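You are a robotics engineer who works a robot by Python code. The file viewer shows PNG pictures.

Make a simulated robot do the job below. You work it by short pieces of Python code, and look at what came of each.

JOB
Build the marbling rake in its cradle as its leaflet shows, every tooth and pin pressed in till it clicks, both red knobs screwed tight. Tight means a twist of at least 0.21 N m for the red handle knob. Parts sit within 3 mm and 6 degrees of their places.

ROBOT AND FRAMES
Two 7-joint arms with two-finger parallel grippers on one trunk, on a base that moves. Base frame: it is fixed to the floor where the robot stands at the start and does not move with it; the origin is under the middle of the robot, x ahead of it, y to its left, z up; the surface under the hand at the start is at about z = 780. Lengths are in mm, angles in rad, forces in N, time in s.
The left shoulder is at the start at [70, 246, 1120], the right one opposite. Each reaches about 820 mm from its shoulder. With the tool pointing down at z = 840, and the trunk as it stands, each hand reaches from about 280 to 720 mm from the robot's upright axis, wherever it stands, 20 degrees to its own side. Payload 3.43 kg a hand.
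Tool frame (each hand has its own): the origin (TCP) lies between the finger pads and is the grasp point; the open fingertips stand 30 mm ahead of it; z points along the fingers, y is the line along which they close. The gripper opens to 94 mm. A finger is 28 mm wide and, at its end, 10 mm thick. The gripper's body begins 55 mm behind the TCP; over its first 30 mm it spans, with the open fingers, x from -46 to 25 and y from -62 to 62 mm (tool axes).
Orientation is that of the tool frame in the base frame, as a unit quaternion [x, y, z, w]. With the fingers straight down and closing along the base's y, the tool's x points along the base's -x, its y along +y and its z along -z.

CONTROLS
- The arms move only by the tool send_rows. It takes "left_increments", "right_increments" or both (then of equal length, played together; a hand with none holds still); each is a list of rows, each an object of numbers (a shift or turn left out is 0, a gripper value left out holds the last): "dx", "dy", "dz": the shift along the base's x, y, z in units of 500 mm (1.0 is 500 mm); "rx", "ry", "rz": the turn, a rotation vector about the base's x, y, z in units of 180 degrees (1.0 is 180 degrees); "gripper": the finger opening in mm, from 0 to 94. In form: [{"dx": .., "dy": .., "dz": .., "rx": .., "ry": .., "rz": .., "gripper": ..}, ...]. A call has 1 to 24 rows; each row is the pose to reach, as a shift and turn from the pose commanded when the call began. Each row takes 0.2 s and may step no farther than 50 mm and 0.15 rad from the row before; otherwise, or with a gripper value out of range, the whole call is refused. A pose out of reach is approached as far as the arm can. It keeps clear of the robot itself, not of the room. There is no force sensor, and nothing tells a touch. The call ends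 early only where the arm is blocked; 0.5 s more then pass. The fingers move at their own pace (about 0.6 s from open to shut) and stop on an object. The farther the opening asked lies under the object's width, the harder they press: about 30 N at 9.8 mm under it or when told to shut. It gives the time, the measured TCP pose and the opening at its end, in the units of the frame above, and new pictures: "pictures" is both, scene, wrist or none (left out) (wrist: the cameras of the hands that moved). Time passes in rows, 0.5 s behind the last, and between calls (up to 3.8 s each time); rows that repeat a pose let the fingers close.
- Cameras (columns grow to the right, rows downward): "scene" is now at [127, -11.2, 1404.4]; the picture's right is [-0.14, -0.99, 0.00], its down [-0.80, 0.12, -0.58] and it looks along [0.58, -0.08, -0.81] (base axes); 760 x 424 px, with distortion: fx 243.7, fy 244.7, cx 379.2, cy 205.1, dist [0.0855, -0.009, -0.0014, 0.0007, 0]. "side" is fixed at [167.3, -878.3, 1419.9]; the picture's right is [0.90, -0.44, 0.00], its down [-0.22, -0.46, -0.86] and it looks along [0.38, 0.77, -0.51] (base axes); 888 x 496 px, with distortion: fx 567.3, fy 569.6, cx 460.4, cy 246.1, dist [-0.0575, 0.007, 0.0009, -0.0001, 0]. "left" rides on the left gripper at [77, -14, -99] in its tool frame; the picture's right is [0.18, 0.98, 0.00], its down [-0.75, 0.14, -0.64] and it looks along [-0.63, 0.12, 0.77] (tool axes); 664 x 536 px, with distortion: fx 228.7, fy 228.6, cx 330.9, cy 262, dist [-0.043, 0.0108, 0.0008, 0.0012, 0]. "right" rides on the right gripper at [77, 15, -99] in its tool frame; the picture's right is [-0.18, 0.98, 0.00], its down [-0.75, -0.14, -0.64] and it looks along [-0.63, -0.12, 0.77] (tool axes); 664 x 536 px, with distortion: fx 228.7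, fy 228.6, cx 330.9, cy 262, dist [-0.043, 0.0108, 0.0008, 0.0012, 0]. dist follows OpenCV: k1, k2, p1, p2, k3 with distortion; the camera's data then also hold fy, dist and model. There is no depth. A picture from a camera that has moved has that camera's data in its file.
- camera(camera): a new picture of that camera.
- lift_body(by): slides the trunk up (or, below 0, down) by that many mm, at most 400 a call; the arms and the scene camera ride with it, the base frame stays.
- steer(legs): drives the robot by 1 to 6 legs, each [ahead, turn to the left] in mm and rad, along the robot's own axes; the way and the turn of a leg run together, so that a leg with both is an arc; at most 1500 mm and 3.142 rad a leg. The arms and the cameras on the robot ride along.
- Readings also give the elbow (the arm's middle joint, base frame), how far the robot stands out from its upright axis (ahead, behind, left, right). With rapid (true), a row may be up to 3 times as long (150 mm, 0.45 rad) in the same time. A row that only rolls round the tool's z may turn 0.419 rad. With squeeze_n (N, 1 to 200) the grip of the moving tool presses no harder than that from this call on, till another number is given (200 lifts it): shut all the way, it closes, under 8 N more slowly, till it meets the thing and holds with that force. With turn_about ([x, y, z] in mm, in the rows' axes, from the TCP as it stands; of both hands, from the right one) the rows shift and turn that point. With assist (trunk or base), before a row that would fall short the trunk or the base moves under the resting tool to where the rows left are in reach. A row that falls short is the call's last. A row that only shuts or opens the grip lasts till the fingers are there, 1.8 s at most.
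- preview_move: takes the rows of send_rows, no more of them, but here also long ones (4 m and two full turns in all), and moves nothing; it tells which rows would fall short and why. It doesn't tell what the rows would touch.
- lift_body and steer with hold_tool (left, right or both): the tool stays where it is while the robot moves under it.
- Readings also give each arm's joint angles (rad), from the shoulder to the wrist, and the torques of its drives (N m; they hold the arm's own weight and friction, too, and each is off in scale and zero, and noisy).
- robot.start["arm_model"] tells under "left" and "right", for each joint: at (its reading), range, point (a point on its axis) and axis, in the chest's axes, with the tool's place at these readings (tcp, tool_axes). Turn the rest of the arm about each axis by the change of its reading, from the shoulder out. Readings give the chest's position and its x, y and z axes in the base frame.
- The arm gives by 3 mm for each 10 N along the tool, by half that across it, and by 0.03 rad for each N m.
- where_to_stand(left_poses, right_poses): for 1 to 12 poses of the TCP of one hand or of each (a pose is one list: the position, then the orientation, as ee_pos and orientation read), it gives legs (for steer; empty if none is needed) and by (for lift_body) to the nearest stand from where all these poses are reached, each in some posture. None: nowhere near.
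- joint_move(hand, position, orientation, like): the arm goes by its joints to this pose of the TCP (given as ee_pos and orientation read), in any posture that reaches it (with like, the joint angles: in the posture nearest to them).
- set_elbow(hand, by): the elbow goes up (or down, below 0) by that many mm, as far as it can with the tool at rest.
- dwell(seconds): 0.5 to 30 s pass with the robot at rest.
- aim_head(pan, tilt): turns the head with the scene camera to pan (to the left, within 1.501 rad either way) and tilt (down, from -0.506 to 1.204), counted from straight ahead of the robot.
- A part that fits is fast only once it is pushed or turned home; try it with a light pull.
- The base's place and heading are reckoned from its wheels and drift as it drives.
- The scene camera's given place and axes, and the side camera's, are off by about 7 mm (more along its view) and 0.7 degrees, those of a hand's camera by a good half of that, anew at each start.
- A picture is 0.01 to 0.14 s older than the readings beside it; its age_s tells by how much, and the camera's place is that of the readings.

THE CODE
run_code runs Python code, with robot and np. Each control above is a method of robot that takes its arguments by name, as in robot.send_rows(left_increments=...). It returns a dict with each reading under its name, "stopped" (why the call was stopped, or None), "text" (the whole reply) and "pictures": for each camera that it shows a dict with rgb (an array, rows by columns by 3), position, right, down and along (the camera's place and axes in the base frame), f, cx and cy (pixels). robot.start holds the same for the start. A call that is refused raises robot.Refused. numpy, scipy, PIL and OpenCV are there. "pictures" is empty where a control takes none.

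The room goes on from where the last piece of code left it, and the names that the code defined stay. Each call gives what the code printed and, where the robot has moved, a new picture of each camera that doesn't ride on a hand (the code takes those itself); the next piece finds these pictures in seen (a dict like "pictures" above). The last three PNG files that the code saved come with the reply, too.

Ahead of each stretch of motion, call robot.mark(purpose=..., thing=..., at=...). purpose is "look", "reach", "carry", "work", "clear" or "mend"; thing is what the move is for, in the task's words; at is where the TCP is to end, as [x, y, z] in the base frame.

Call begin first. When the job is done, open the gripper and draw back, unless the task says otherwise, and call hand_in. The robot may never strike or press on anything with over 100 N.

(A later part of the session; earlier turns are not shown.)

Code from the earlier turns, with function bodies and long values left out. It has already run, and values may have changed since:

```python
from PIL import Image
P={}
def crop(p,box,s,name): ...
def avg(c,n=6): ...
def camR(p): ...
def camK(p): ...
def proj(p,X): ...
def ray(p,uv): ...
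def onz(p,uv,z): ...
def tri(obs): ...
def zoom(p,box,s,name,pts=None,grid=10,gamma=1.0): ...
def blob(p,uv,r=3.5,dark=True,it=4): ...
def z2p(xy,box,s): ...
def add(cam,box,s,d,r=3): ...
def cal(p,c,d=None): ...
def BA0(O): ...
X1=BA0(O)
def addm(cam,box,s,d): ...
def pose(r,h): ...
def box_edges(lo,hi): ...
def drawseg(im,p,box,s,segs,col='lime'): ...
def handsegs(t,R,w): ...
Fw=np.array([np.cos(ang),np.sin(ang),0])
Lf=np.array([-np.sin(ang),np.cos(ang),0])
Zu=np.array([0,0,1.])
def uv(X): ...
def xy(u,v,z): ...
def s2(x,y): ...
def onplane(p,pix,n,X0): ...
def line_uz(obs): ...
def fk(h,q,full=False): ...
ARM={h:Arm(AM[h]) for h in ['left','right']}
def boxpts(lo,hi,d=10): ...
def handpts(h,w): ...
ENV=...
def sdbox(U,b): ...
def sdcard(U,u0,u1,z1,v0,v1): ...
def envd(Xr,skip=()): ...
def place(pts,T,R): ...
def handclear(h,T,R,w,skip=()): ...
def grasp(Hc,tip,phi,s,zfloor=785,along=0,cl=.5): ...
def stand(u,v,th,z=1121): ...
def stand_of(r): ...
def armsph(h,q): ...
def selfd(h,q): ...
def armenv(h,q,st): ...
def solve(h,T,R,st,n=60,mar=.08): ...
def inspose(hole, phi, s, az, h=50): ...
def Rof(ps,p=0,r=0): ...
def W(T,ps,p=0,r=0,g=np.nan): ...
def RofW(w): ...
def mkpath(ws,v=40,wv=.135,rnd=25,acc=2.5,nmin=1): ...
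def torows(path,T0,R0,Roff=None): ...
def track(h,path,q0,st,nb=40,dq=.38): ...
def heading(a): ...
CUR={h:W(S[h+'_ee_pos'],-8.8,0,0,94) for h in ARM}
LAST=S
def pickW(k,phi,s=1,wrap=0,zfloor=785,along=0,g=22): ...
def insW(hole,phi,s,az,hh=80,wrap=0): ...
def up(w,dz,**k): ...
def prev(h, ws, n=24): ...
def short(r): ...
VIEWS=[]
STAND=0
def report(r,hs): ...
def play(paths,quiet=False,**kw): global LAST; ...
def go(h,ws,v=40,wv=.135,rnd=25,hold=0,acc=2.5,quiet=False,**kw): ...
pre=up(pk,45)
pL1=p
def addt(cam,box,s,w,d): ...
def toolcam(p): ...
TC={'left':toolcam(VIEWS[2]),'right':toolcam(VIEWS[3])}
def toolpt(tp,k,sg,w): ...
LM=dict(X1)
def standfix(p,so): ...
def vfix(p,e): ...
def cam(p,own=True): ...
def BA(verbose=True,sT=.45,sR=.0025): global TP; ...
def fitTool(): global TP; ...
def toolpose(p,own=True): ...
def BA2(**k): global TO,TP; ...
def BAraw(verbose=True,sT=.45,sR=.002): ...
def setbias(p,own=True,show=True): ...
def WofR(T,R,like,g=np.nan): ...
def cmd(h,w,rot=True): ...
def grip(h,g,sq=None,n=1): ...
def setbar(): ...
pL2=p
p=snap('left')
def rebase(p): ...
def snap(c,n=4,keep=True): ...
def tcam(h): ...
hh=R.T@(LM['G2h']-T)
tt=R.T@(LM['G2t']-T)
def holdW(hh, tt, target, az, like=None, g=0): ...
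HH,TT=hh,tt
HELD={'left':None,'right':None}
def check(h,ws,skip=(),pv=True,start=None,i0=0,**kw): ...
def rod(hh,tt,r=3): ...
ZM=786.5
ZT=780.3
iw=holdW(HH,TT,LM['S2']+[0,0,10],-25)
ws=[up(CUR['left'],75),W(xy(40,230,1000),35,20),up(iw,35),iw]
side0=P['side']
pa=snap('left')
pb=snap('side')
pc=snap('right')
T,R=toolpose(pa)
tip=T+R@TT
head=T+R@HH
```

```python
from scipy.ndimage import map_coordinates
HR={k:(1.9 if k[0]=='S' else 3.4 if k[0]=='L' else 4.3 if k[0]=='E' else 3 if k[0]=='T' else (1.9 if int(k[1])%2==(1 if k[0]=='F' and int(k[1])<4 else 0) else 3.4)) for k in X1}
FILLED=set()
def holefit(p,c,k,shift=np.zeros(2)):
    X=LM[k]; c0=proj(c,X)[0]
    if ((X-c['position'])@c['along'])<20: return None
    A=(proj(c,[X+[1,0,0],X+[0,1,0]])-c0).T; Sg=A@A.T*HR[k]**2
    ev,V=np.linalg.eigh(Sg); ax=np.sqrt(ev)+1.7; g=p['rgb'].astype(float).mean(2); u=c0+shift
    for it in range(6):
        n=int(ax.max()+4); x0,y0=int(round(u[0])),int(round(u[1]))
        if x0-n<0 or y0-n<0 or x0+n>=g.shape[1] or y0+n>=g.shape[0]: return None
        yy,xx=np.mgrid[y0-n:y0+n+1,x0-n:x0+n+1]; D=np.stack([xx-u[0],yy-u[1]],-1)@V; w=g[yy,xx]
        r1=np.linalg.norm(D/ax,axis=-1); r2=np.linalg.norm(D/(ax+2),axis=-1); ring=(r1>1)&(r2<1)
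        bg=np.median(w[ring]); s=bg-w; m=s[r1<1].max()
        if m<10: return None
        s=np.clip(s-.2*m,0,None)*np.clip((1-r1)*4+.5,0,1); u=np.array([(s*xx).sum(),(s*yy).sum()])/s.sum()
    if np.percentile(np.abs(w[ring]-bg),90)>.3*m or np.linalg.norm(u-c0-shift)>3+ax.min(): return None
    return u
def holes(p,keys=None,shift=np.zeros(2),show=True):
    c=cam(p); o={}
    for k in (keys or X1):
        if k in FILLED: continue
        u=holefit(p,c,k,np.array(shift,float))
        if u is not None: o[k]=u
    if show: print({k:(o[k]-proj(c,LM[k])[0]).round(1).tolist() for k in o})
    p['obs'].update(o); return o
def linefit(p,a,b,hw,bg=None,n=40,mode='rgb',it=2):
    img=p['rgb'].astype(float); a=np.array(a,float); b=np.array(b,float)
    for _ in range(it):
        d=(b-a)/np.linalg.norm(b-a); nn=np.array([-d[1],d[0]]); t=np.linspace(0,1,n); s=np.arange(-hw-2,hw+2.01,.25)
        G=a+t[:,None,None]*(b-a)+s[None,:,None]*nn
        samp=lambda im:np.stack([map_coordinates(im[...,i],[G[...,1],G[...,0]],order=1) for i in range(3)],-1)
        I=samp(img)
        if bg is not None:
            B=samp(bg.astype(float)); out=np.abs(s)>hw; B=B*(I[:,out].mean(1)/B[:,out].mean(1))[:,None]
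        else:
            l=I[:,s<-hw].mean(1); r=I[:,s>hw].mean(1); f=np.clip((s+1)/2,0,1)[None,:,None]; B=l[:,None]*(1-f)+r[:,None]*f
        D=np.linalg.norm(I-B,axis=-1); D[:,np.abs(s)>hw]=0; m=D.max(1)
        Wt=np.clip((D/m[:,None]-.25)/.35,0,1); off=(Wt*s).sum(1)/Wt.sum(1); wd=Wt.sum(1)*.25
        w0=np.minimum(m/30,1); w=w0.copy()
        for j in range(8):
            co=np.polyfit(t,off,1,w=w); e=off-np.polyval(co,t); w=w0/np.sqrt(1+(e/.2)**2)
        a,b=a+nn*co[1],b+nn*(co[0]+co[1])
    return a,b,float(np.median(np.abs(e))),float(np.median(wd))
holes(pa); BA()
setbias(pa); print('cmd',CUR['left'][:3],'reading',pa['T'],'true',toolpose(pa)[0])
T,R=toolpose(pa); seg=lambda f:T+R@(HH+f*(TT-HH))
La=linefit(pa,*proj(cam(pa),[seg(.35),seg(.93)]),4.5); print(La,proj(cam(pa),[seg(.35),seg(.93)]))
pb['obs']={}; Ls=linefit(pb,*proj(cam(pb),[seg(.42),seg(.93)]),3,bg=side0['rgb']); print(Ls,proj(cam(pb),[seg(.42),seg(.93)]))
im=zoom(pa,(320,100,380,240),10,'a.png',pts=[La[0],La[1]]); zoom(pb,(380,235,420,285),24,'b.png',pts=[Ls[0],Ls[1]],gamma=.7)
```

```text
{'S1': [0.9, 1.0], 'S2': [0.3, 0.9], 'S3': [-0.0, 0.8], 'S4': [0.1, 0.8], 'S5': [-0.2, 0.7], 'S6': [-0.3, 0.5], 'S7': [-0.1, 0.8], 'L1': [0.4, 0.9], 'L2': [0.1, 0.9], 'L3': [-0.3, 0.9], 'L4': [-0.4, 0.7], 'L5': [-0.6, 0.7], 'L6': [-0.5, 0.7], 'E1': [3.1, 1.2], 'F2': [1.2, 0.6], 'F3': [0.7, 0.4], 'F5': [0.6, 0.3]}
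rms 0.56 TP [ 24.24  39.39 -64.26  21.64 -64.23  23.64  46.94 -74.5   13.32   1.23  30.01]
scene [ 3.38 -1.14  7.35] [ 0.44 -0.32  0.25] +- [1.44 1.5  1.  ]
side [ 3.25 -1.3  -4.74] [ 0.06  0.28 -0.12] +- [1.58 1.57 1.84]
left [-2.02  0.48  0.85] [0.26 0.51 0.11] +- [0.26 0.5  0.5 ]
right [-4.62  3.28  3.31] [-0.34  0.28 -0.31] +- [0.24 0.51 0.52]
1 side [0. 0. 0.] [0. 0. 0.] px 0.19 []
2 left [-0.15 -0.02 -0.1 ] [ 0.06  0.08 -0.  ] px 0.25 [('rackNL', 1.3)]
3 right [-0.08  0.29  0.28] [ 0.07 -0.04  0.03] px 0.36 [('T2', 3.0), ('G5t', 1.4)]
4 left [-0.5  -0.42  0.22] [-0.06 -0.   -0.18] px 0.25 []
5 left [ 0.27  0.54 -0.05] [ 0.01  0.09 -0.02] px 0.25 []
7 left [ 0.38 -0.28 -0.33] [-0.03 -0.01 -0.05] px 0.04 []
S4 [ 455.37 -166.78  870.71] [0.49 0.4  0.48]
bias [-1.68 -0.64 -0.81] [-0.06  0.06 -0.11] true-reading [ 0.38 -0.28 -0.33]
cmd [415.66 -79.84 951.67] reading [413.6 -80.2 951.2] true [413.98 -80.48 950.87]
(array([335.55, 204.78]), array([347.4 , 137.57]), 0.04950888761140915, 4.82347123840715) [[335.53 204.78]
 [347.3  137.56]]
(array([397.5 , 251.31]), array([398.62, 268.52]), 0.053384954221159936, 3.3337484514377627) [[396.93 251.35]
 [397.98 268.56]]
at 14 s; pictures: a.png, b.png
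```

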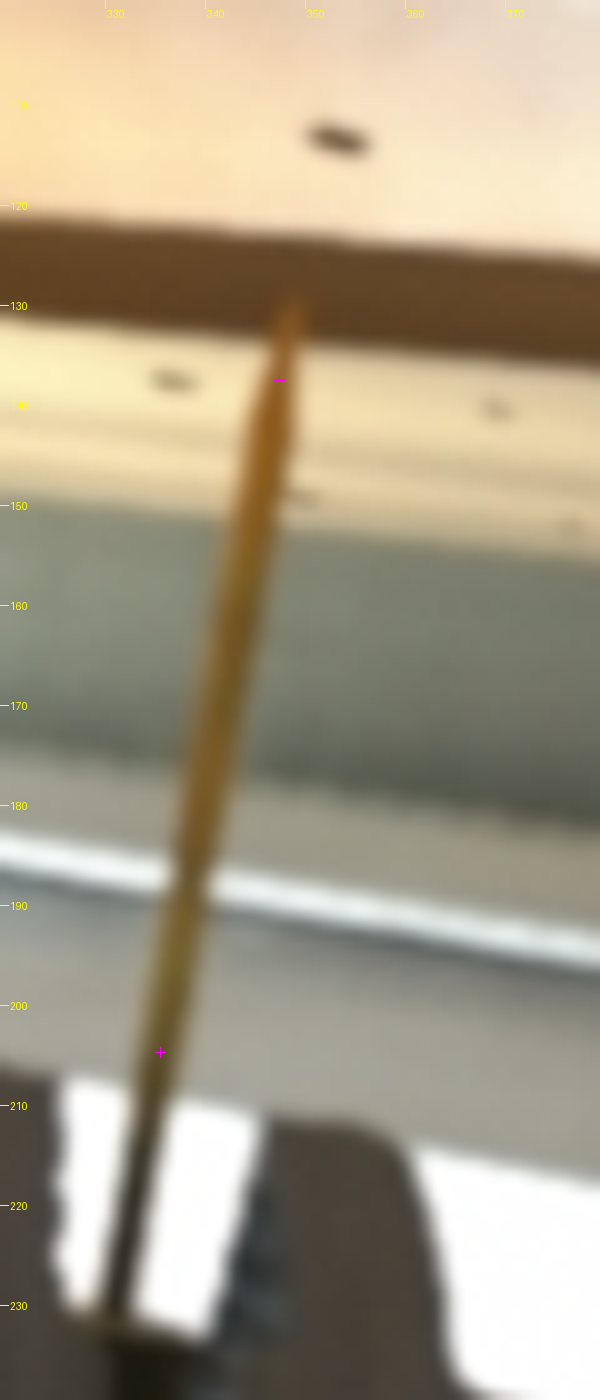

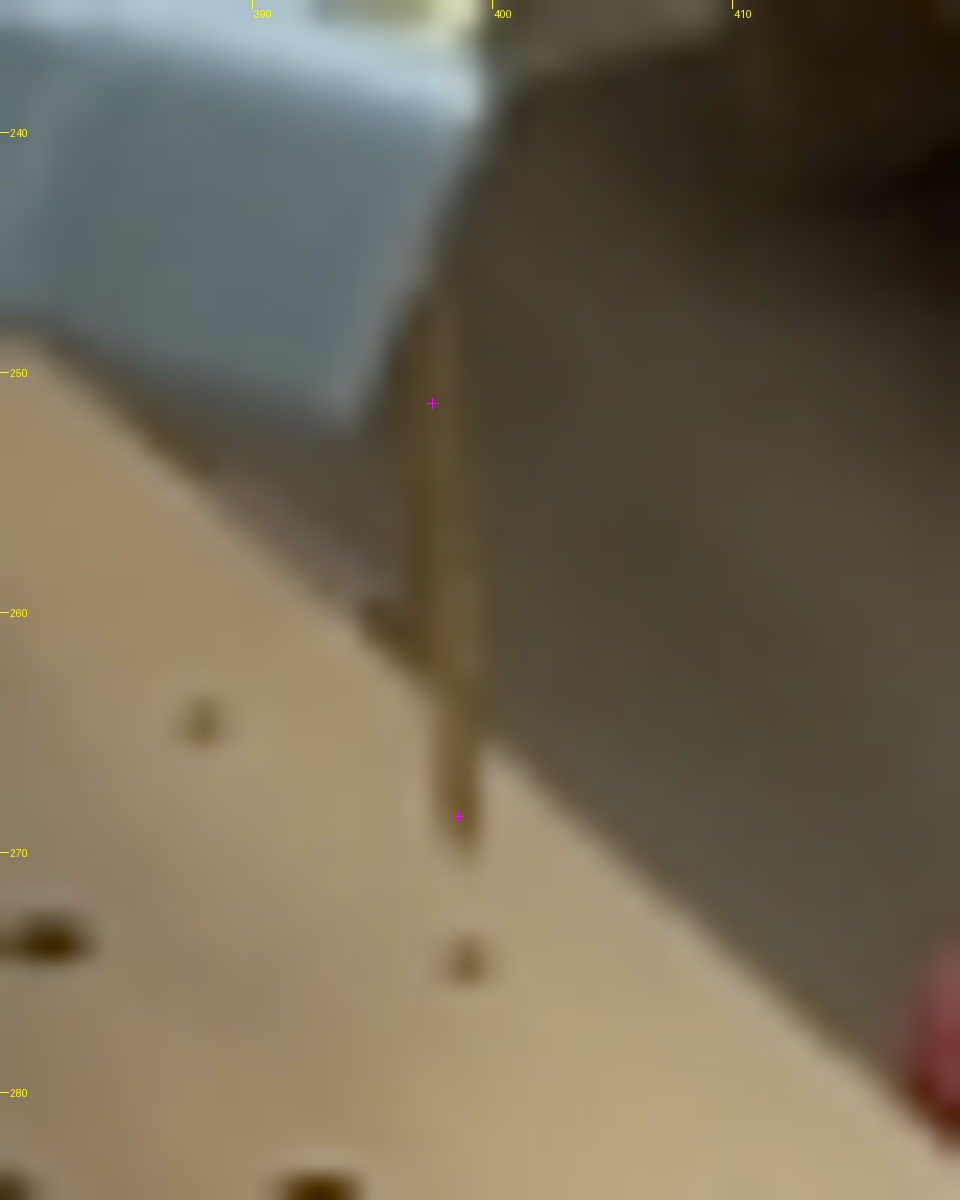

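```python
def plane(c,a,b):
    n=np.cross(*ray(c,[a,b])); n/=np.linalg.norm(n); return n,n@c['position']
def measure(h,k,pa,pb,hw=4.5,hws=3,f0=.35,fs=.42,f1=.93,extra=None,show=True,sig_side=.3):
    # the held part's axis from the hand camera and the side camera; returns the offset of its tip from the hole's axis
    global HH,TT
    T,R=toolpose(pa); seg=lambda f:T+R@(HH+f*(TT-HH)); obs=[]
    for p,ff,w,bg,sg in [(pa,f0,hw,None,.2),(pb,fs,hws,side0['rgb'],sig_side)]+(extra or []):
        if p is None: continue
        c=cam(p); e=proj(c,[seg(ff),seg(f1)]); L=linefit(p,e[0],e[1],w,bg=bg)
        ref=VIEWS[1] if p['cam']=='side' else p
        r=(ref['obs'][k]-proj(c,LM[k])[0]) if k in ref['obs'] else np.zeros(2)
        n,d=plane(c,L[0]-r,L[1]-r); obs+= [(n,d,ff,sg*2),(n,d,f1,sg)]
        if show: print(p['cam'],'shift px',(L[0]-e[0]).round(2),(L[1]-e[1]).round(2),'fit',round(L[2],2),'width',round(L[3],1),'hole res',r.round(2))
        p['line']=L
    H0,T0=seg(0),seg(1); A=[];b=[]
    for n,d,f,sg in obs: A.append(np.r_[n[:2]*(1-f),n[:2]*f]/sg); b.append((d-n@seg(f))/sg)
    for i in range(2):
        r=np.zeros(4); r[i]=1/1.; A.append(r); b.append(0)
        r=np.zeros(4); r[i]=-1/1.5; r[2+i]=1/1.5; A.append(r); b.append(0)
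    A=np.array(A); x=np.linalg.lstsq(A,np.array(b),rcond=None)[0]; C=np.linalg.inv(A.T@A)
    H1=H0+np.r_[x[:2],0]; T1=T0+np.r_[x[2:],0]; a=(T1-H1)/np.linalg.norm(T1-H1)
    off=T1-LM[k]
    if show: print('tip shift',x[2:],'head shift',x[:2],'sd',np.sqrt(np.linalg.eigvalsh(C[2:,2:])),'tip-hole',off,'lean deg',np.degrees(a[:2]))
    return off,H1,T1
def showins(pa,pb,k,name='a.png'):
    c=proj(cam(pa),LM[k])[0].astype(int); i1=zoom(pa,(c[0]-50,c[1]-25,c[0]+40,c[1]+125),6,None,pts=[pa['line'][0],pa['line'][1]] if 'line' in pa else None,gamma=.8)
    c=proj(cam(pb),LM[k])[0].astype(int); i2=zoom(pb,(c[0]-25,c[1]-48,c[0]+25,c[1]+12),15,None,pts=[pb['line'][0],pb['line'][1]] if 'line' in pb else None,gamma=.7)
    im=Image.new('RGB',(i1.width+i2.width,900)); im.paste(i1,(0,0)); im.paste(i2,(i1.width,0)); im.save(name)
off,H1,T1=measure('left','S2',pa,pb)
c=CUR['left'].copy(); c[:3]+=np.array([0,0,2.5])-off
c1=c.copy(); c1[2]+=4
go('left',[c1,c],v=8,acc=1,hold=1)
pa=snap('left'); pb=snap('side',keep=False); holes(pa); BA(False); setbias(pa)
off,H1,T1=measure('left','S2',pa,pb); showins(pa,pb,'S2')
```

```text
left shift px [0.02 0.  ] [0.1  0.02] fit 0.05 width 4.8 hole res [-0.02  0.  ]
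side shift px [ 0.57 -0.04] [ 0.64 -0.04] fit 0.05 width 3.3 hole res [-0.04 -0.05]
tip shift [ 1.24 -0.15] head shift [ 0.58 -0.11] sd [0.22 0.32] tip-hole [-0.19 -0.96  8.91] lean deg [ 0.49 -0.1 ]
t=14.8 left T=[415.5 -78.3 945. ] err=[-0.35  0.58 -0.26] rot=[-0.07  0.08 -0.22] w=10.9 q=[ 1.9   0.05  1.08  2.18 -2.12 -1.81  2.73] elb=[ -26.  410. 1201.] chest=1119.1 
{'S1': [0.7, 1.4], 'S2': [1.4, 1.3], 'S3': [1.6, 1.6], 'S4': [1.4, 1.1], 'S5': [1.7, 1.3], 'S6': [1.6, 1.1], 'S7': [1.6, 1.1], 'L1': [1.3, 2.0], 'L2': [1.9, 1.8], 'L3': [2.0, 1.6], 'L4': [2.2, 1.6], 'L5': [2.2, 1.5], 'L6': [1.9, 1.3], 'E1': [-0.1, 1.8], 'E2': [2.5, 1.2], 'F2': [0.2, 0.6], 'F3': [0.1, 0.4]}
bias [-0.89  0.08 -0.46] [-0.05  0.07 -0.23] true-reading [-0.54 -0.5  -0.19]
left shift px [-0.02 -0.  ] [0.03 0.01] fit 0.09 width 4.9 hole res [ 0.1  -0.07]
side shift px [ 0.44 -0.03] [ 0.35 -0.02] fit 0.06 width 3.2 hole res [-0.03 -0.05]
tip shift [ 0.69 -0.16] head shift [ 0.45 -0.16] sd [0.22 0.32] tip-hole [0.09 0.37 2.59] lean deg [ 0.13 -0.05]
at 15 s; pictures: scene, side, a.png
```

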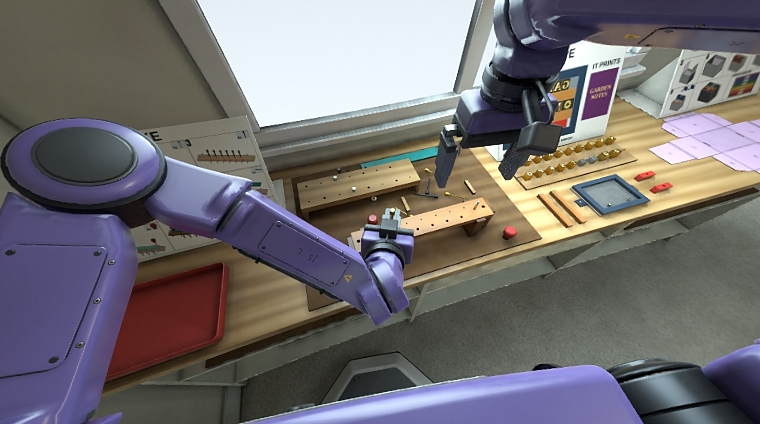

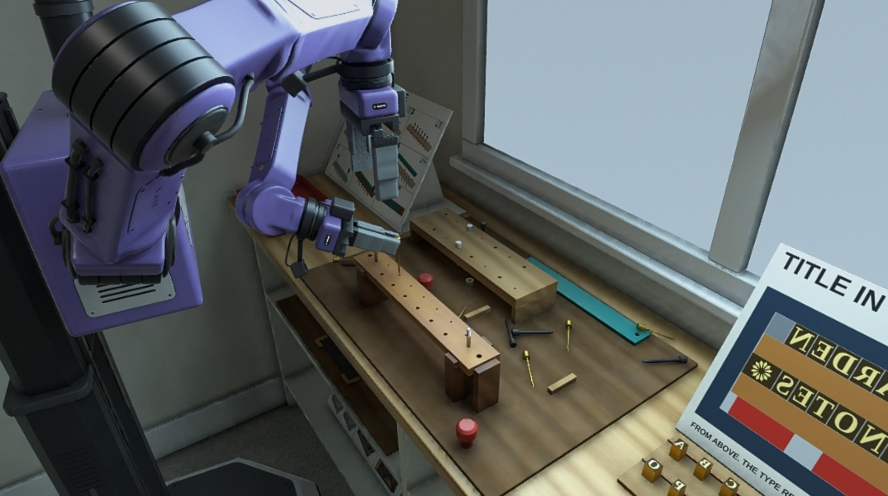

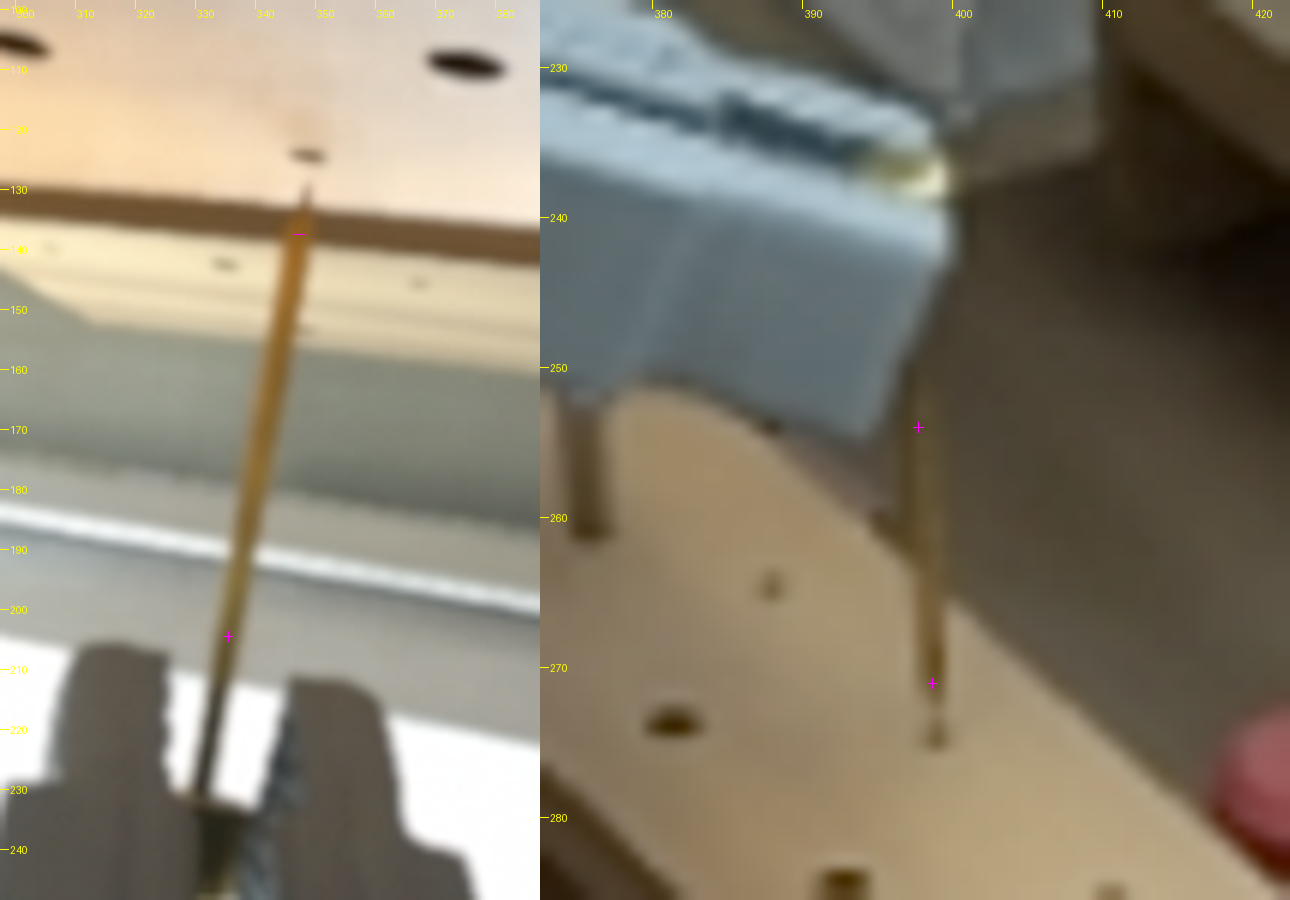

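```python
c=CUR['left'].copy(); c[:2]-=off[:2]*.7; c[2]-=10
go('left',[c],v=4,acc=1)
pa=snap('left'); pb=snap('side',keep=False); holes(pa,[k for k in X1 if k!='S2'],show=False); BA(False); setbias(pa)
off,H1,T1=measure('left','S2',pa,pb,f1=.8); showins(pa,pb,'S2')
```

```text
t=16.1 left T=[415.1 -80.4 934.5] err=[-0.69 -1.26 -0.76] rot=[-0.04  0.07 -0.06] w=10.9 q=[ 1.88  0.04  1.06  2.17 -2.14 -1.81  2.75] elb=[ -27.  406. 1194.] chest=1119.1 
bias [-0.84 -0.57 -0.54] [-0.05  0.03 -0.13] true-reading [-0.15  0.69  0.22]
left shift px [0.03 0.01] [0.01 0.  ] fit 0.07 width 4.9 hole res [0. 0.]
side shift px [ 0.16 -0.01] [ 0.31 -0.02] fit 0.1 width 2.2 hole res [-0.03 -0.05]
tip shift [ 0.65 -0.12] head shift [ 0.19 -0.01] sd [0.28 0.39] tip-hole [ 0.09 -0.25 -7.43] lean deg [ 0.36 -0.13]
at 16 s; pictures: scene, side, a.png
```

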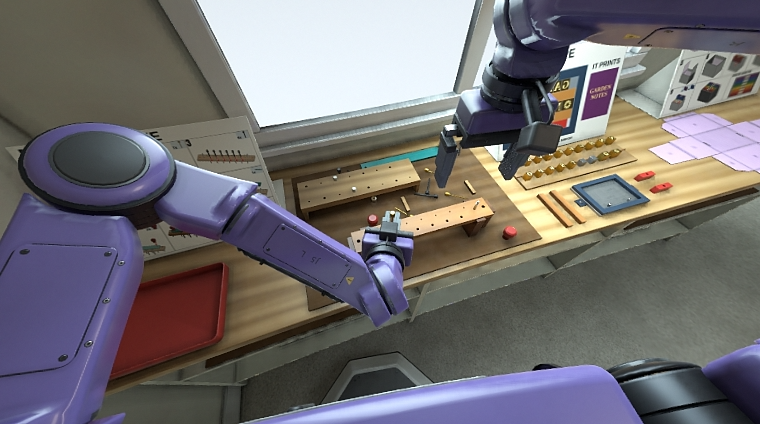

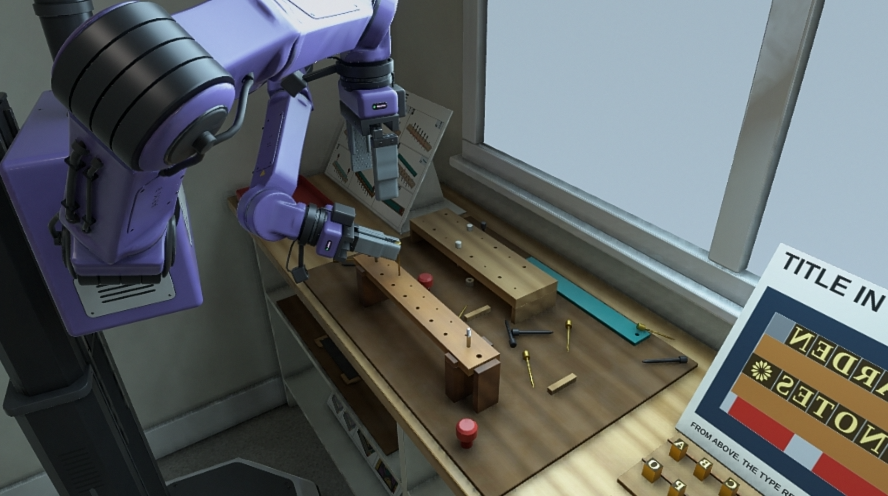

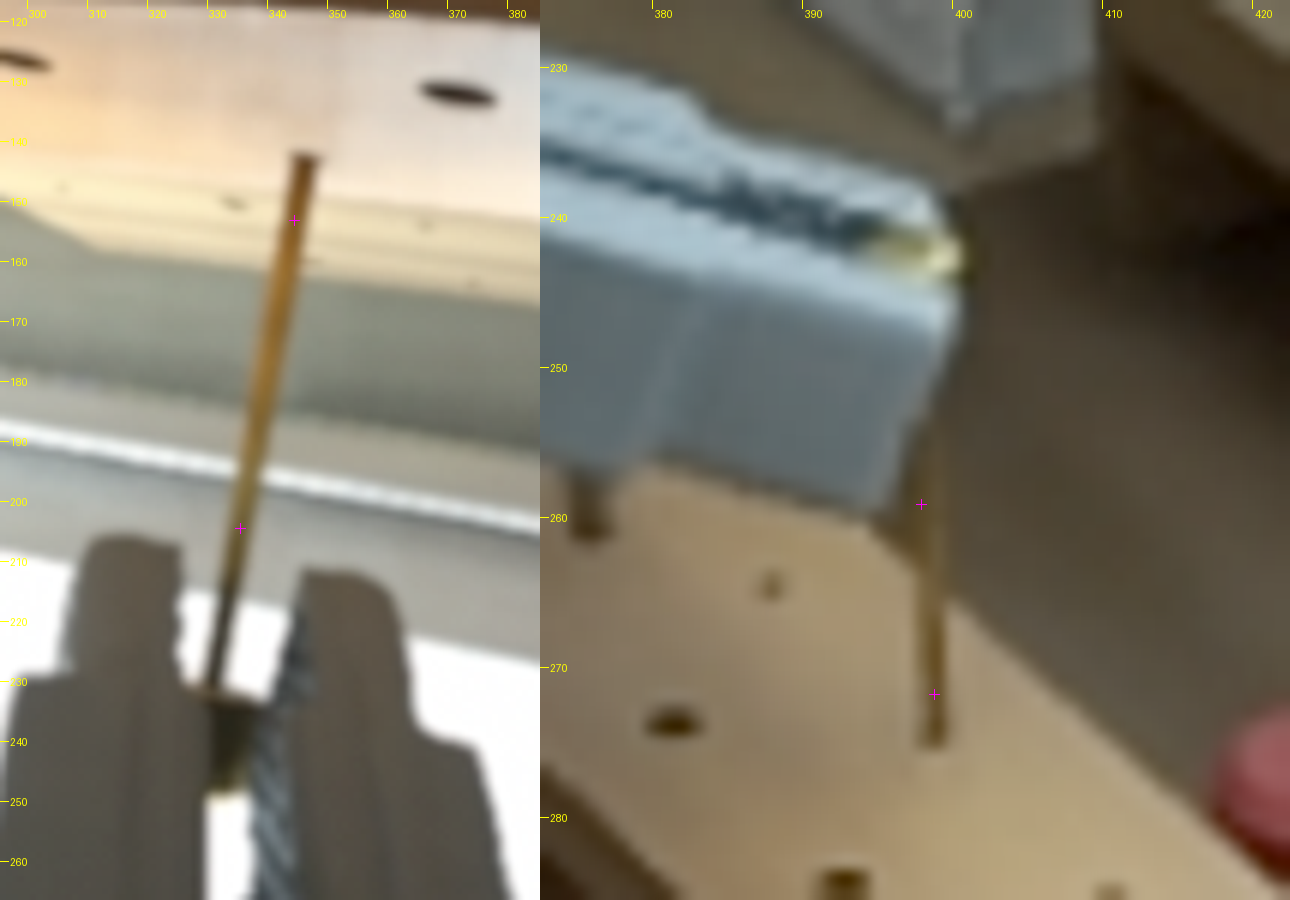

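```python
setbar(); c=up(CUR['left'],-24); print(handclear('left',c[:3],RofW(c),22))
go('left',[c],v=10,acc=1.5)
grip('left',22); HELD['left']=None; FILLED.add('S2')
pa=snap('left',keep=False); pb=snap('side',keep=False); showins(pa,pb,'S2')
zoom(pa,(100,60,600,320),3,'b.png',grid=20)
```

```text
((np.float64(15.5), 'bar'), (np.float64(43.6), 'bar'))
t=17.3 left T=[415.8 -80.3 911.9] err=[ 0.01 -1.16  0.64] rot=[-0.09 -0.08 -0.22] w=10.9 q=[ 1.83  0.    1.    2.13 -2.18 -1.82  2.79] elb=[ -24.  396. 1183.] chest=1119.1 
t=17.8 left T=[414.9 -80.8 909. ] err=[-0.89 -1.66 -2.26] rot=[-0.06 -0.08 -0.06] w=21.7 q=[ 1.83  0.    1.    2.13 -2.19 -1.82  2.79] elb=[ -28.  399. 1181.] chest=1119.1
at 18 s; pictures: scene, side, a.png, b.png
```

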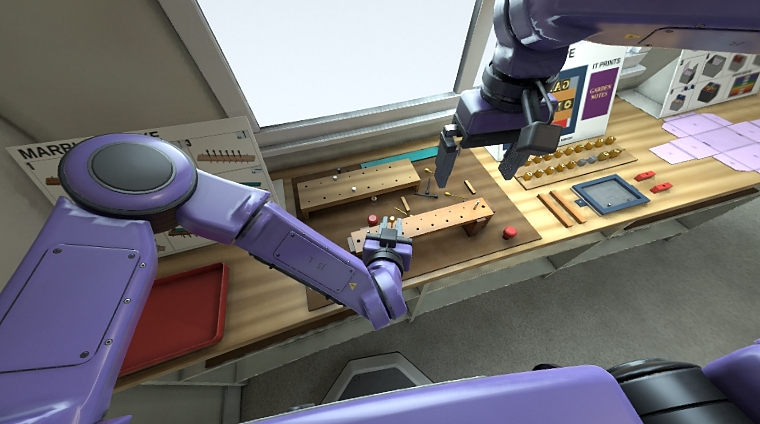

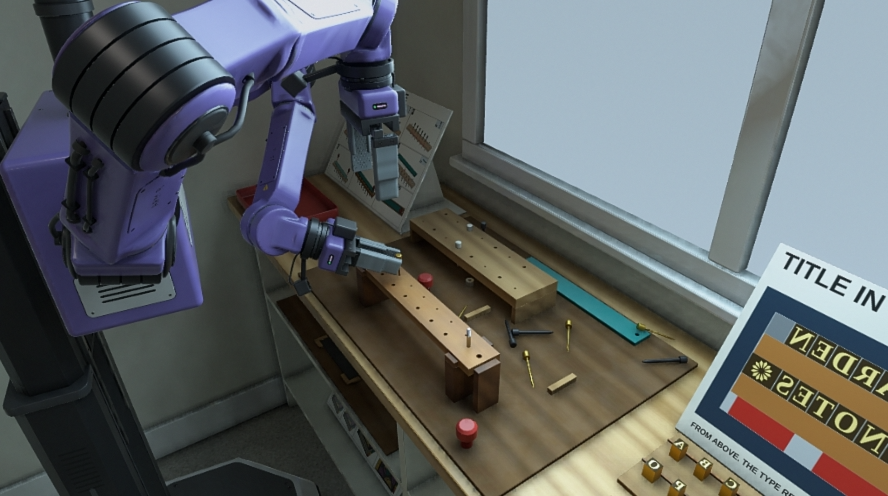

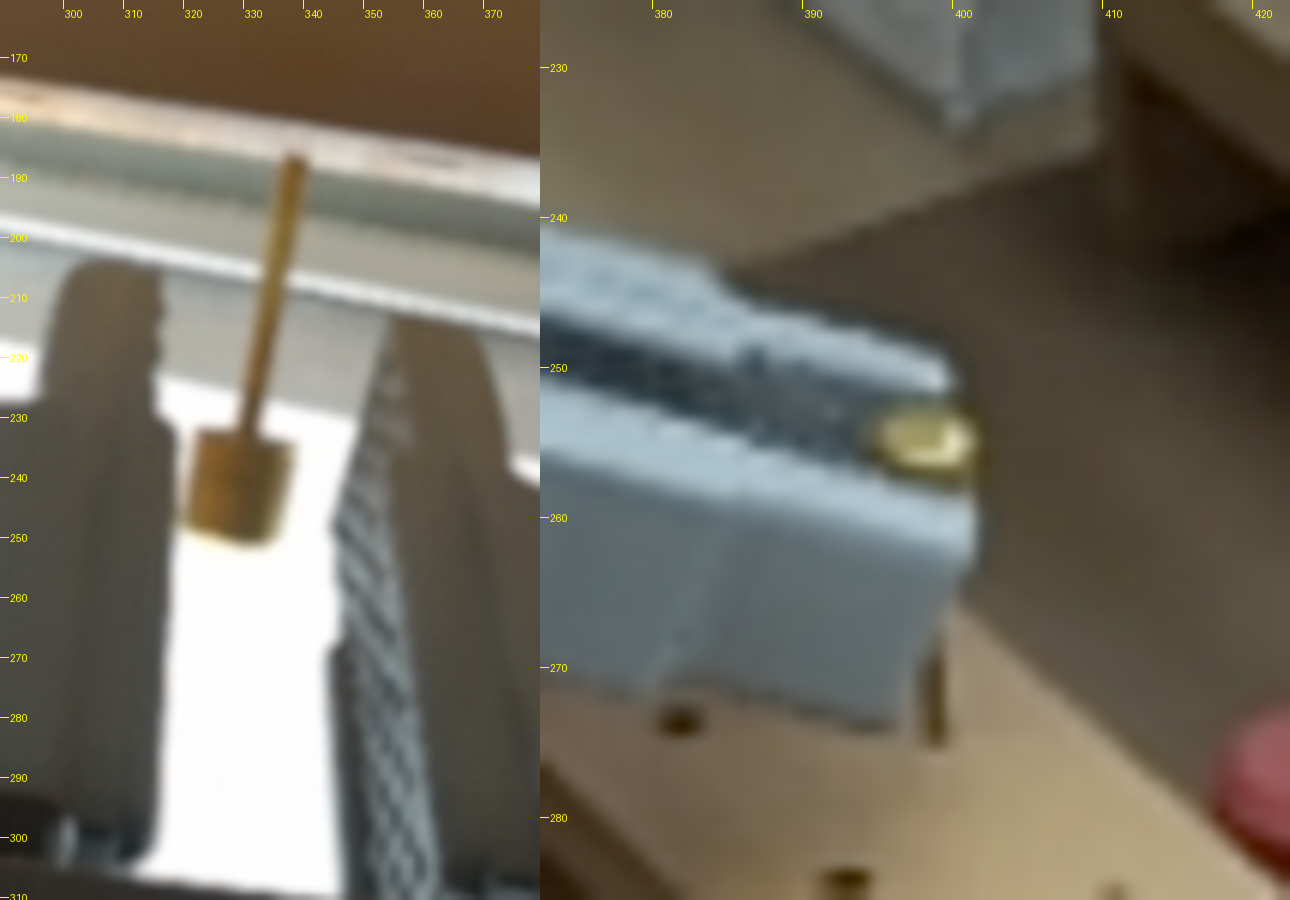

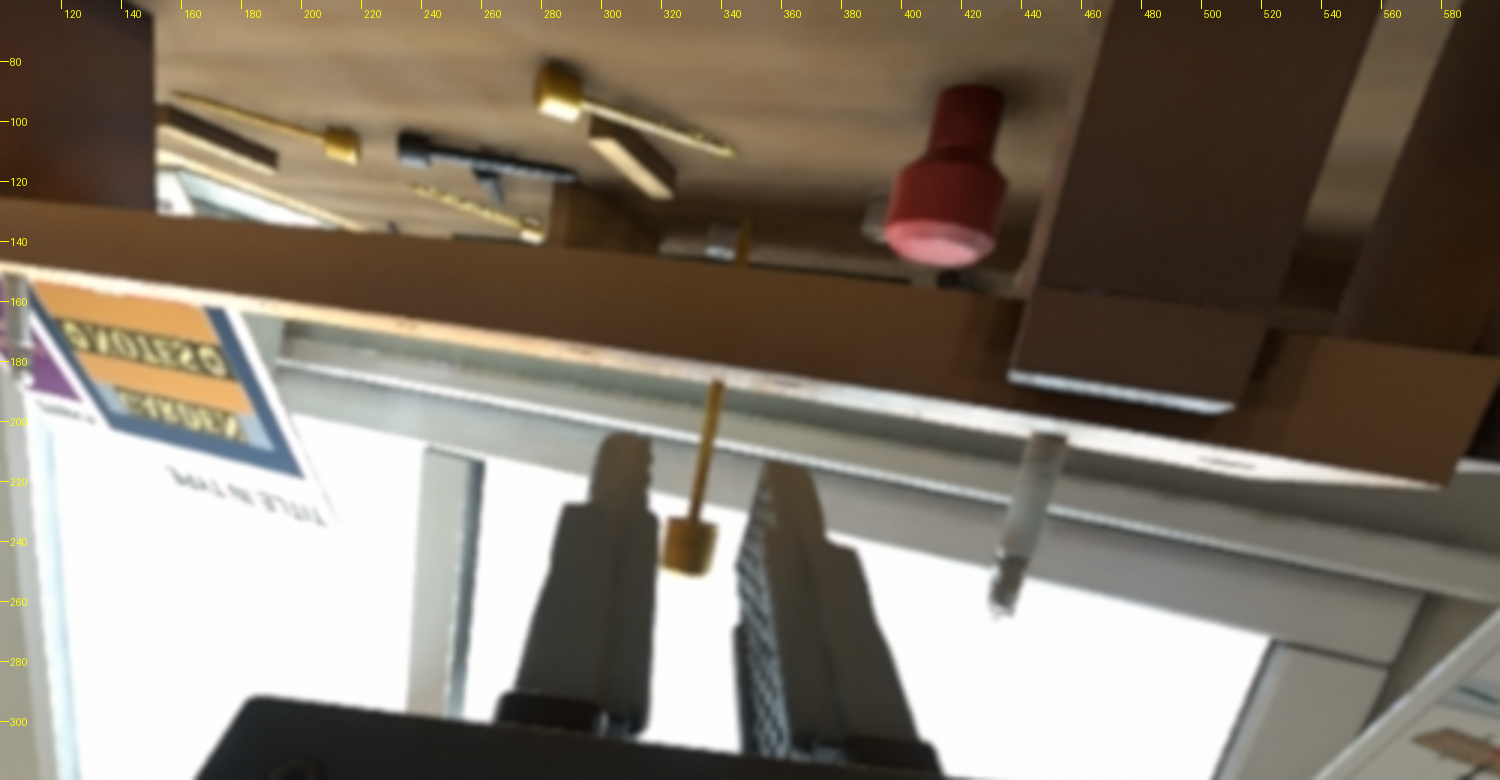

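```python
pUnder=pa
print('grey thing',uv(onz(cam(pa),(339,140),ZM+6)),'SP1',uv(onz(cam(pa),(392,133),ZM+6)))
zoom(pa,(270,110,450,170),9,'c.png',gamma=.55)
def fwd(ps): return np.cos(np.radians(ps))*Fw+np.sin(np.radians(ps))*Lf
def pressW(k,ps,h=12,x=5,g=0): return W(LM[k]+fwd(ps)*x+[0,0,h+30],ps,0,0,g)
def sync(paths):
    n=max(len(p) for p in paths.values()); return {h:np.vstack([p]+[p[-1:]]*(n-len(p))) for h,p in paths.items()}
pw=pressW('S2',-10)
w0=CUR['left']; w1=up(w0,42); mid=(w1+up(pw,52))/2; mid[2]+=6; mid[6]=10
ws=[w1,mid,up(pw,50),up(pw,37)]
check('left',ws)
wr=W(xy(90,-235,1010),35,-5,0,26); check('right',[wr])
robot.mark(purpose='reach',thing='head of the brass tooth, to press it in',at=up(pw,37)[:3].tolist())
play({'left':mkpath([w0]+ws,rnd=15),'right':mkpath([CUR['right'],wr])})
pa=snap('left'); pr=snap('right'); pb=snap('side',keep=False); holes(pa); holes(pr)
zoom(pa,(100,0,600,320),3,'a.png',grid=20)
zoom(pr,(0,0,664,400),2.6,'b.png',grid=20,pts=proj(cam(pr),[LM[k] for k in LM]))
```

```text
grey thing [229.4  -11.56 792.5 ] SP1 [172.76  74.73 792.5 ]
13 rows; fingers 23.2 stud1 @0; body 49.2 stud1 @0 OK
10 rows; fingers 109.1 stud2 @6; body 175.6 stud2 @9 OK
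t=21.1 left T=[447.4 -88.2 949.5] err=[-0.38 -0.46 -0.43] rot=[-0.12 -0.23  0.17] w=0.5 q=[ 1.79  0.05  1.4   1.47 -0.81 -1.73  1.89] elb=[ -27.  405. 1177.] chest=1118.2 
t=21.1 right T=[ 565.3 -383.5 1011.7] err=[-0.59 -0.04  1.7 ] rot=[ 0.11  0.11 -0.08] w=26.5 q=[ 2.12  0.88  0.97  1.33 -0.61 -1.93  0.19] elb=[-230. -256. 1208.] chest=1118.2 
{'S1': [0.0, 0.5], 'S3': [-0.1, 1.2], 'S4': [-0.4, 1.3], 'S5': [-0.4, 1.5], 'S6': [-0.6, 1.7], 'S7': [-0.6, 2.1], 'L1': [0.1, 1.1], 'L2': [-0.1, 1.2], 'L3': [-0.3, 1.3], 'L4': [-0.4, 1.3], 'L5': [-0.5, 1.7], 'L6': [-0.6, 1.9], 'E1': [-0.2, 0.3], 'F1': [0.3, 0.8], 'F2': [0.4, 0.6], 'F3': [0.4, 0.6]}
{'S3': [0.3, 1.1], 'S4': [0.4, 1.0], 'S5': [0.6, 0.7], 'S6': [0.7, 0.7], 'S7': [0.5, 0.8], 'L1': [0.5, 1.2], 'L2': [0.5, 1.2], 'L3': [0.5, 1.2], 'L4': [0.8, 1.0], 'L5': [0.8, 1.0], 'L6': [0.9, 0.8], 'E2': [0.9, -0.1], 'F8': [-0.1, 0.1]}
at 21 s; pictures: scene, side, c.png, a.png, b.png
```

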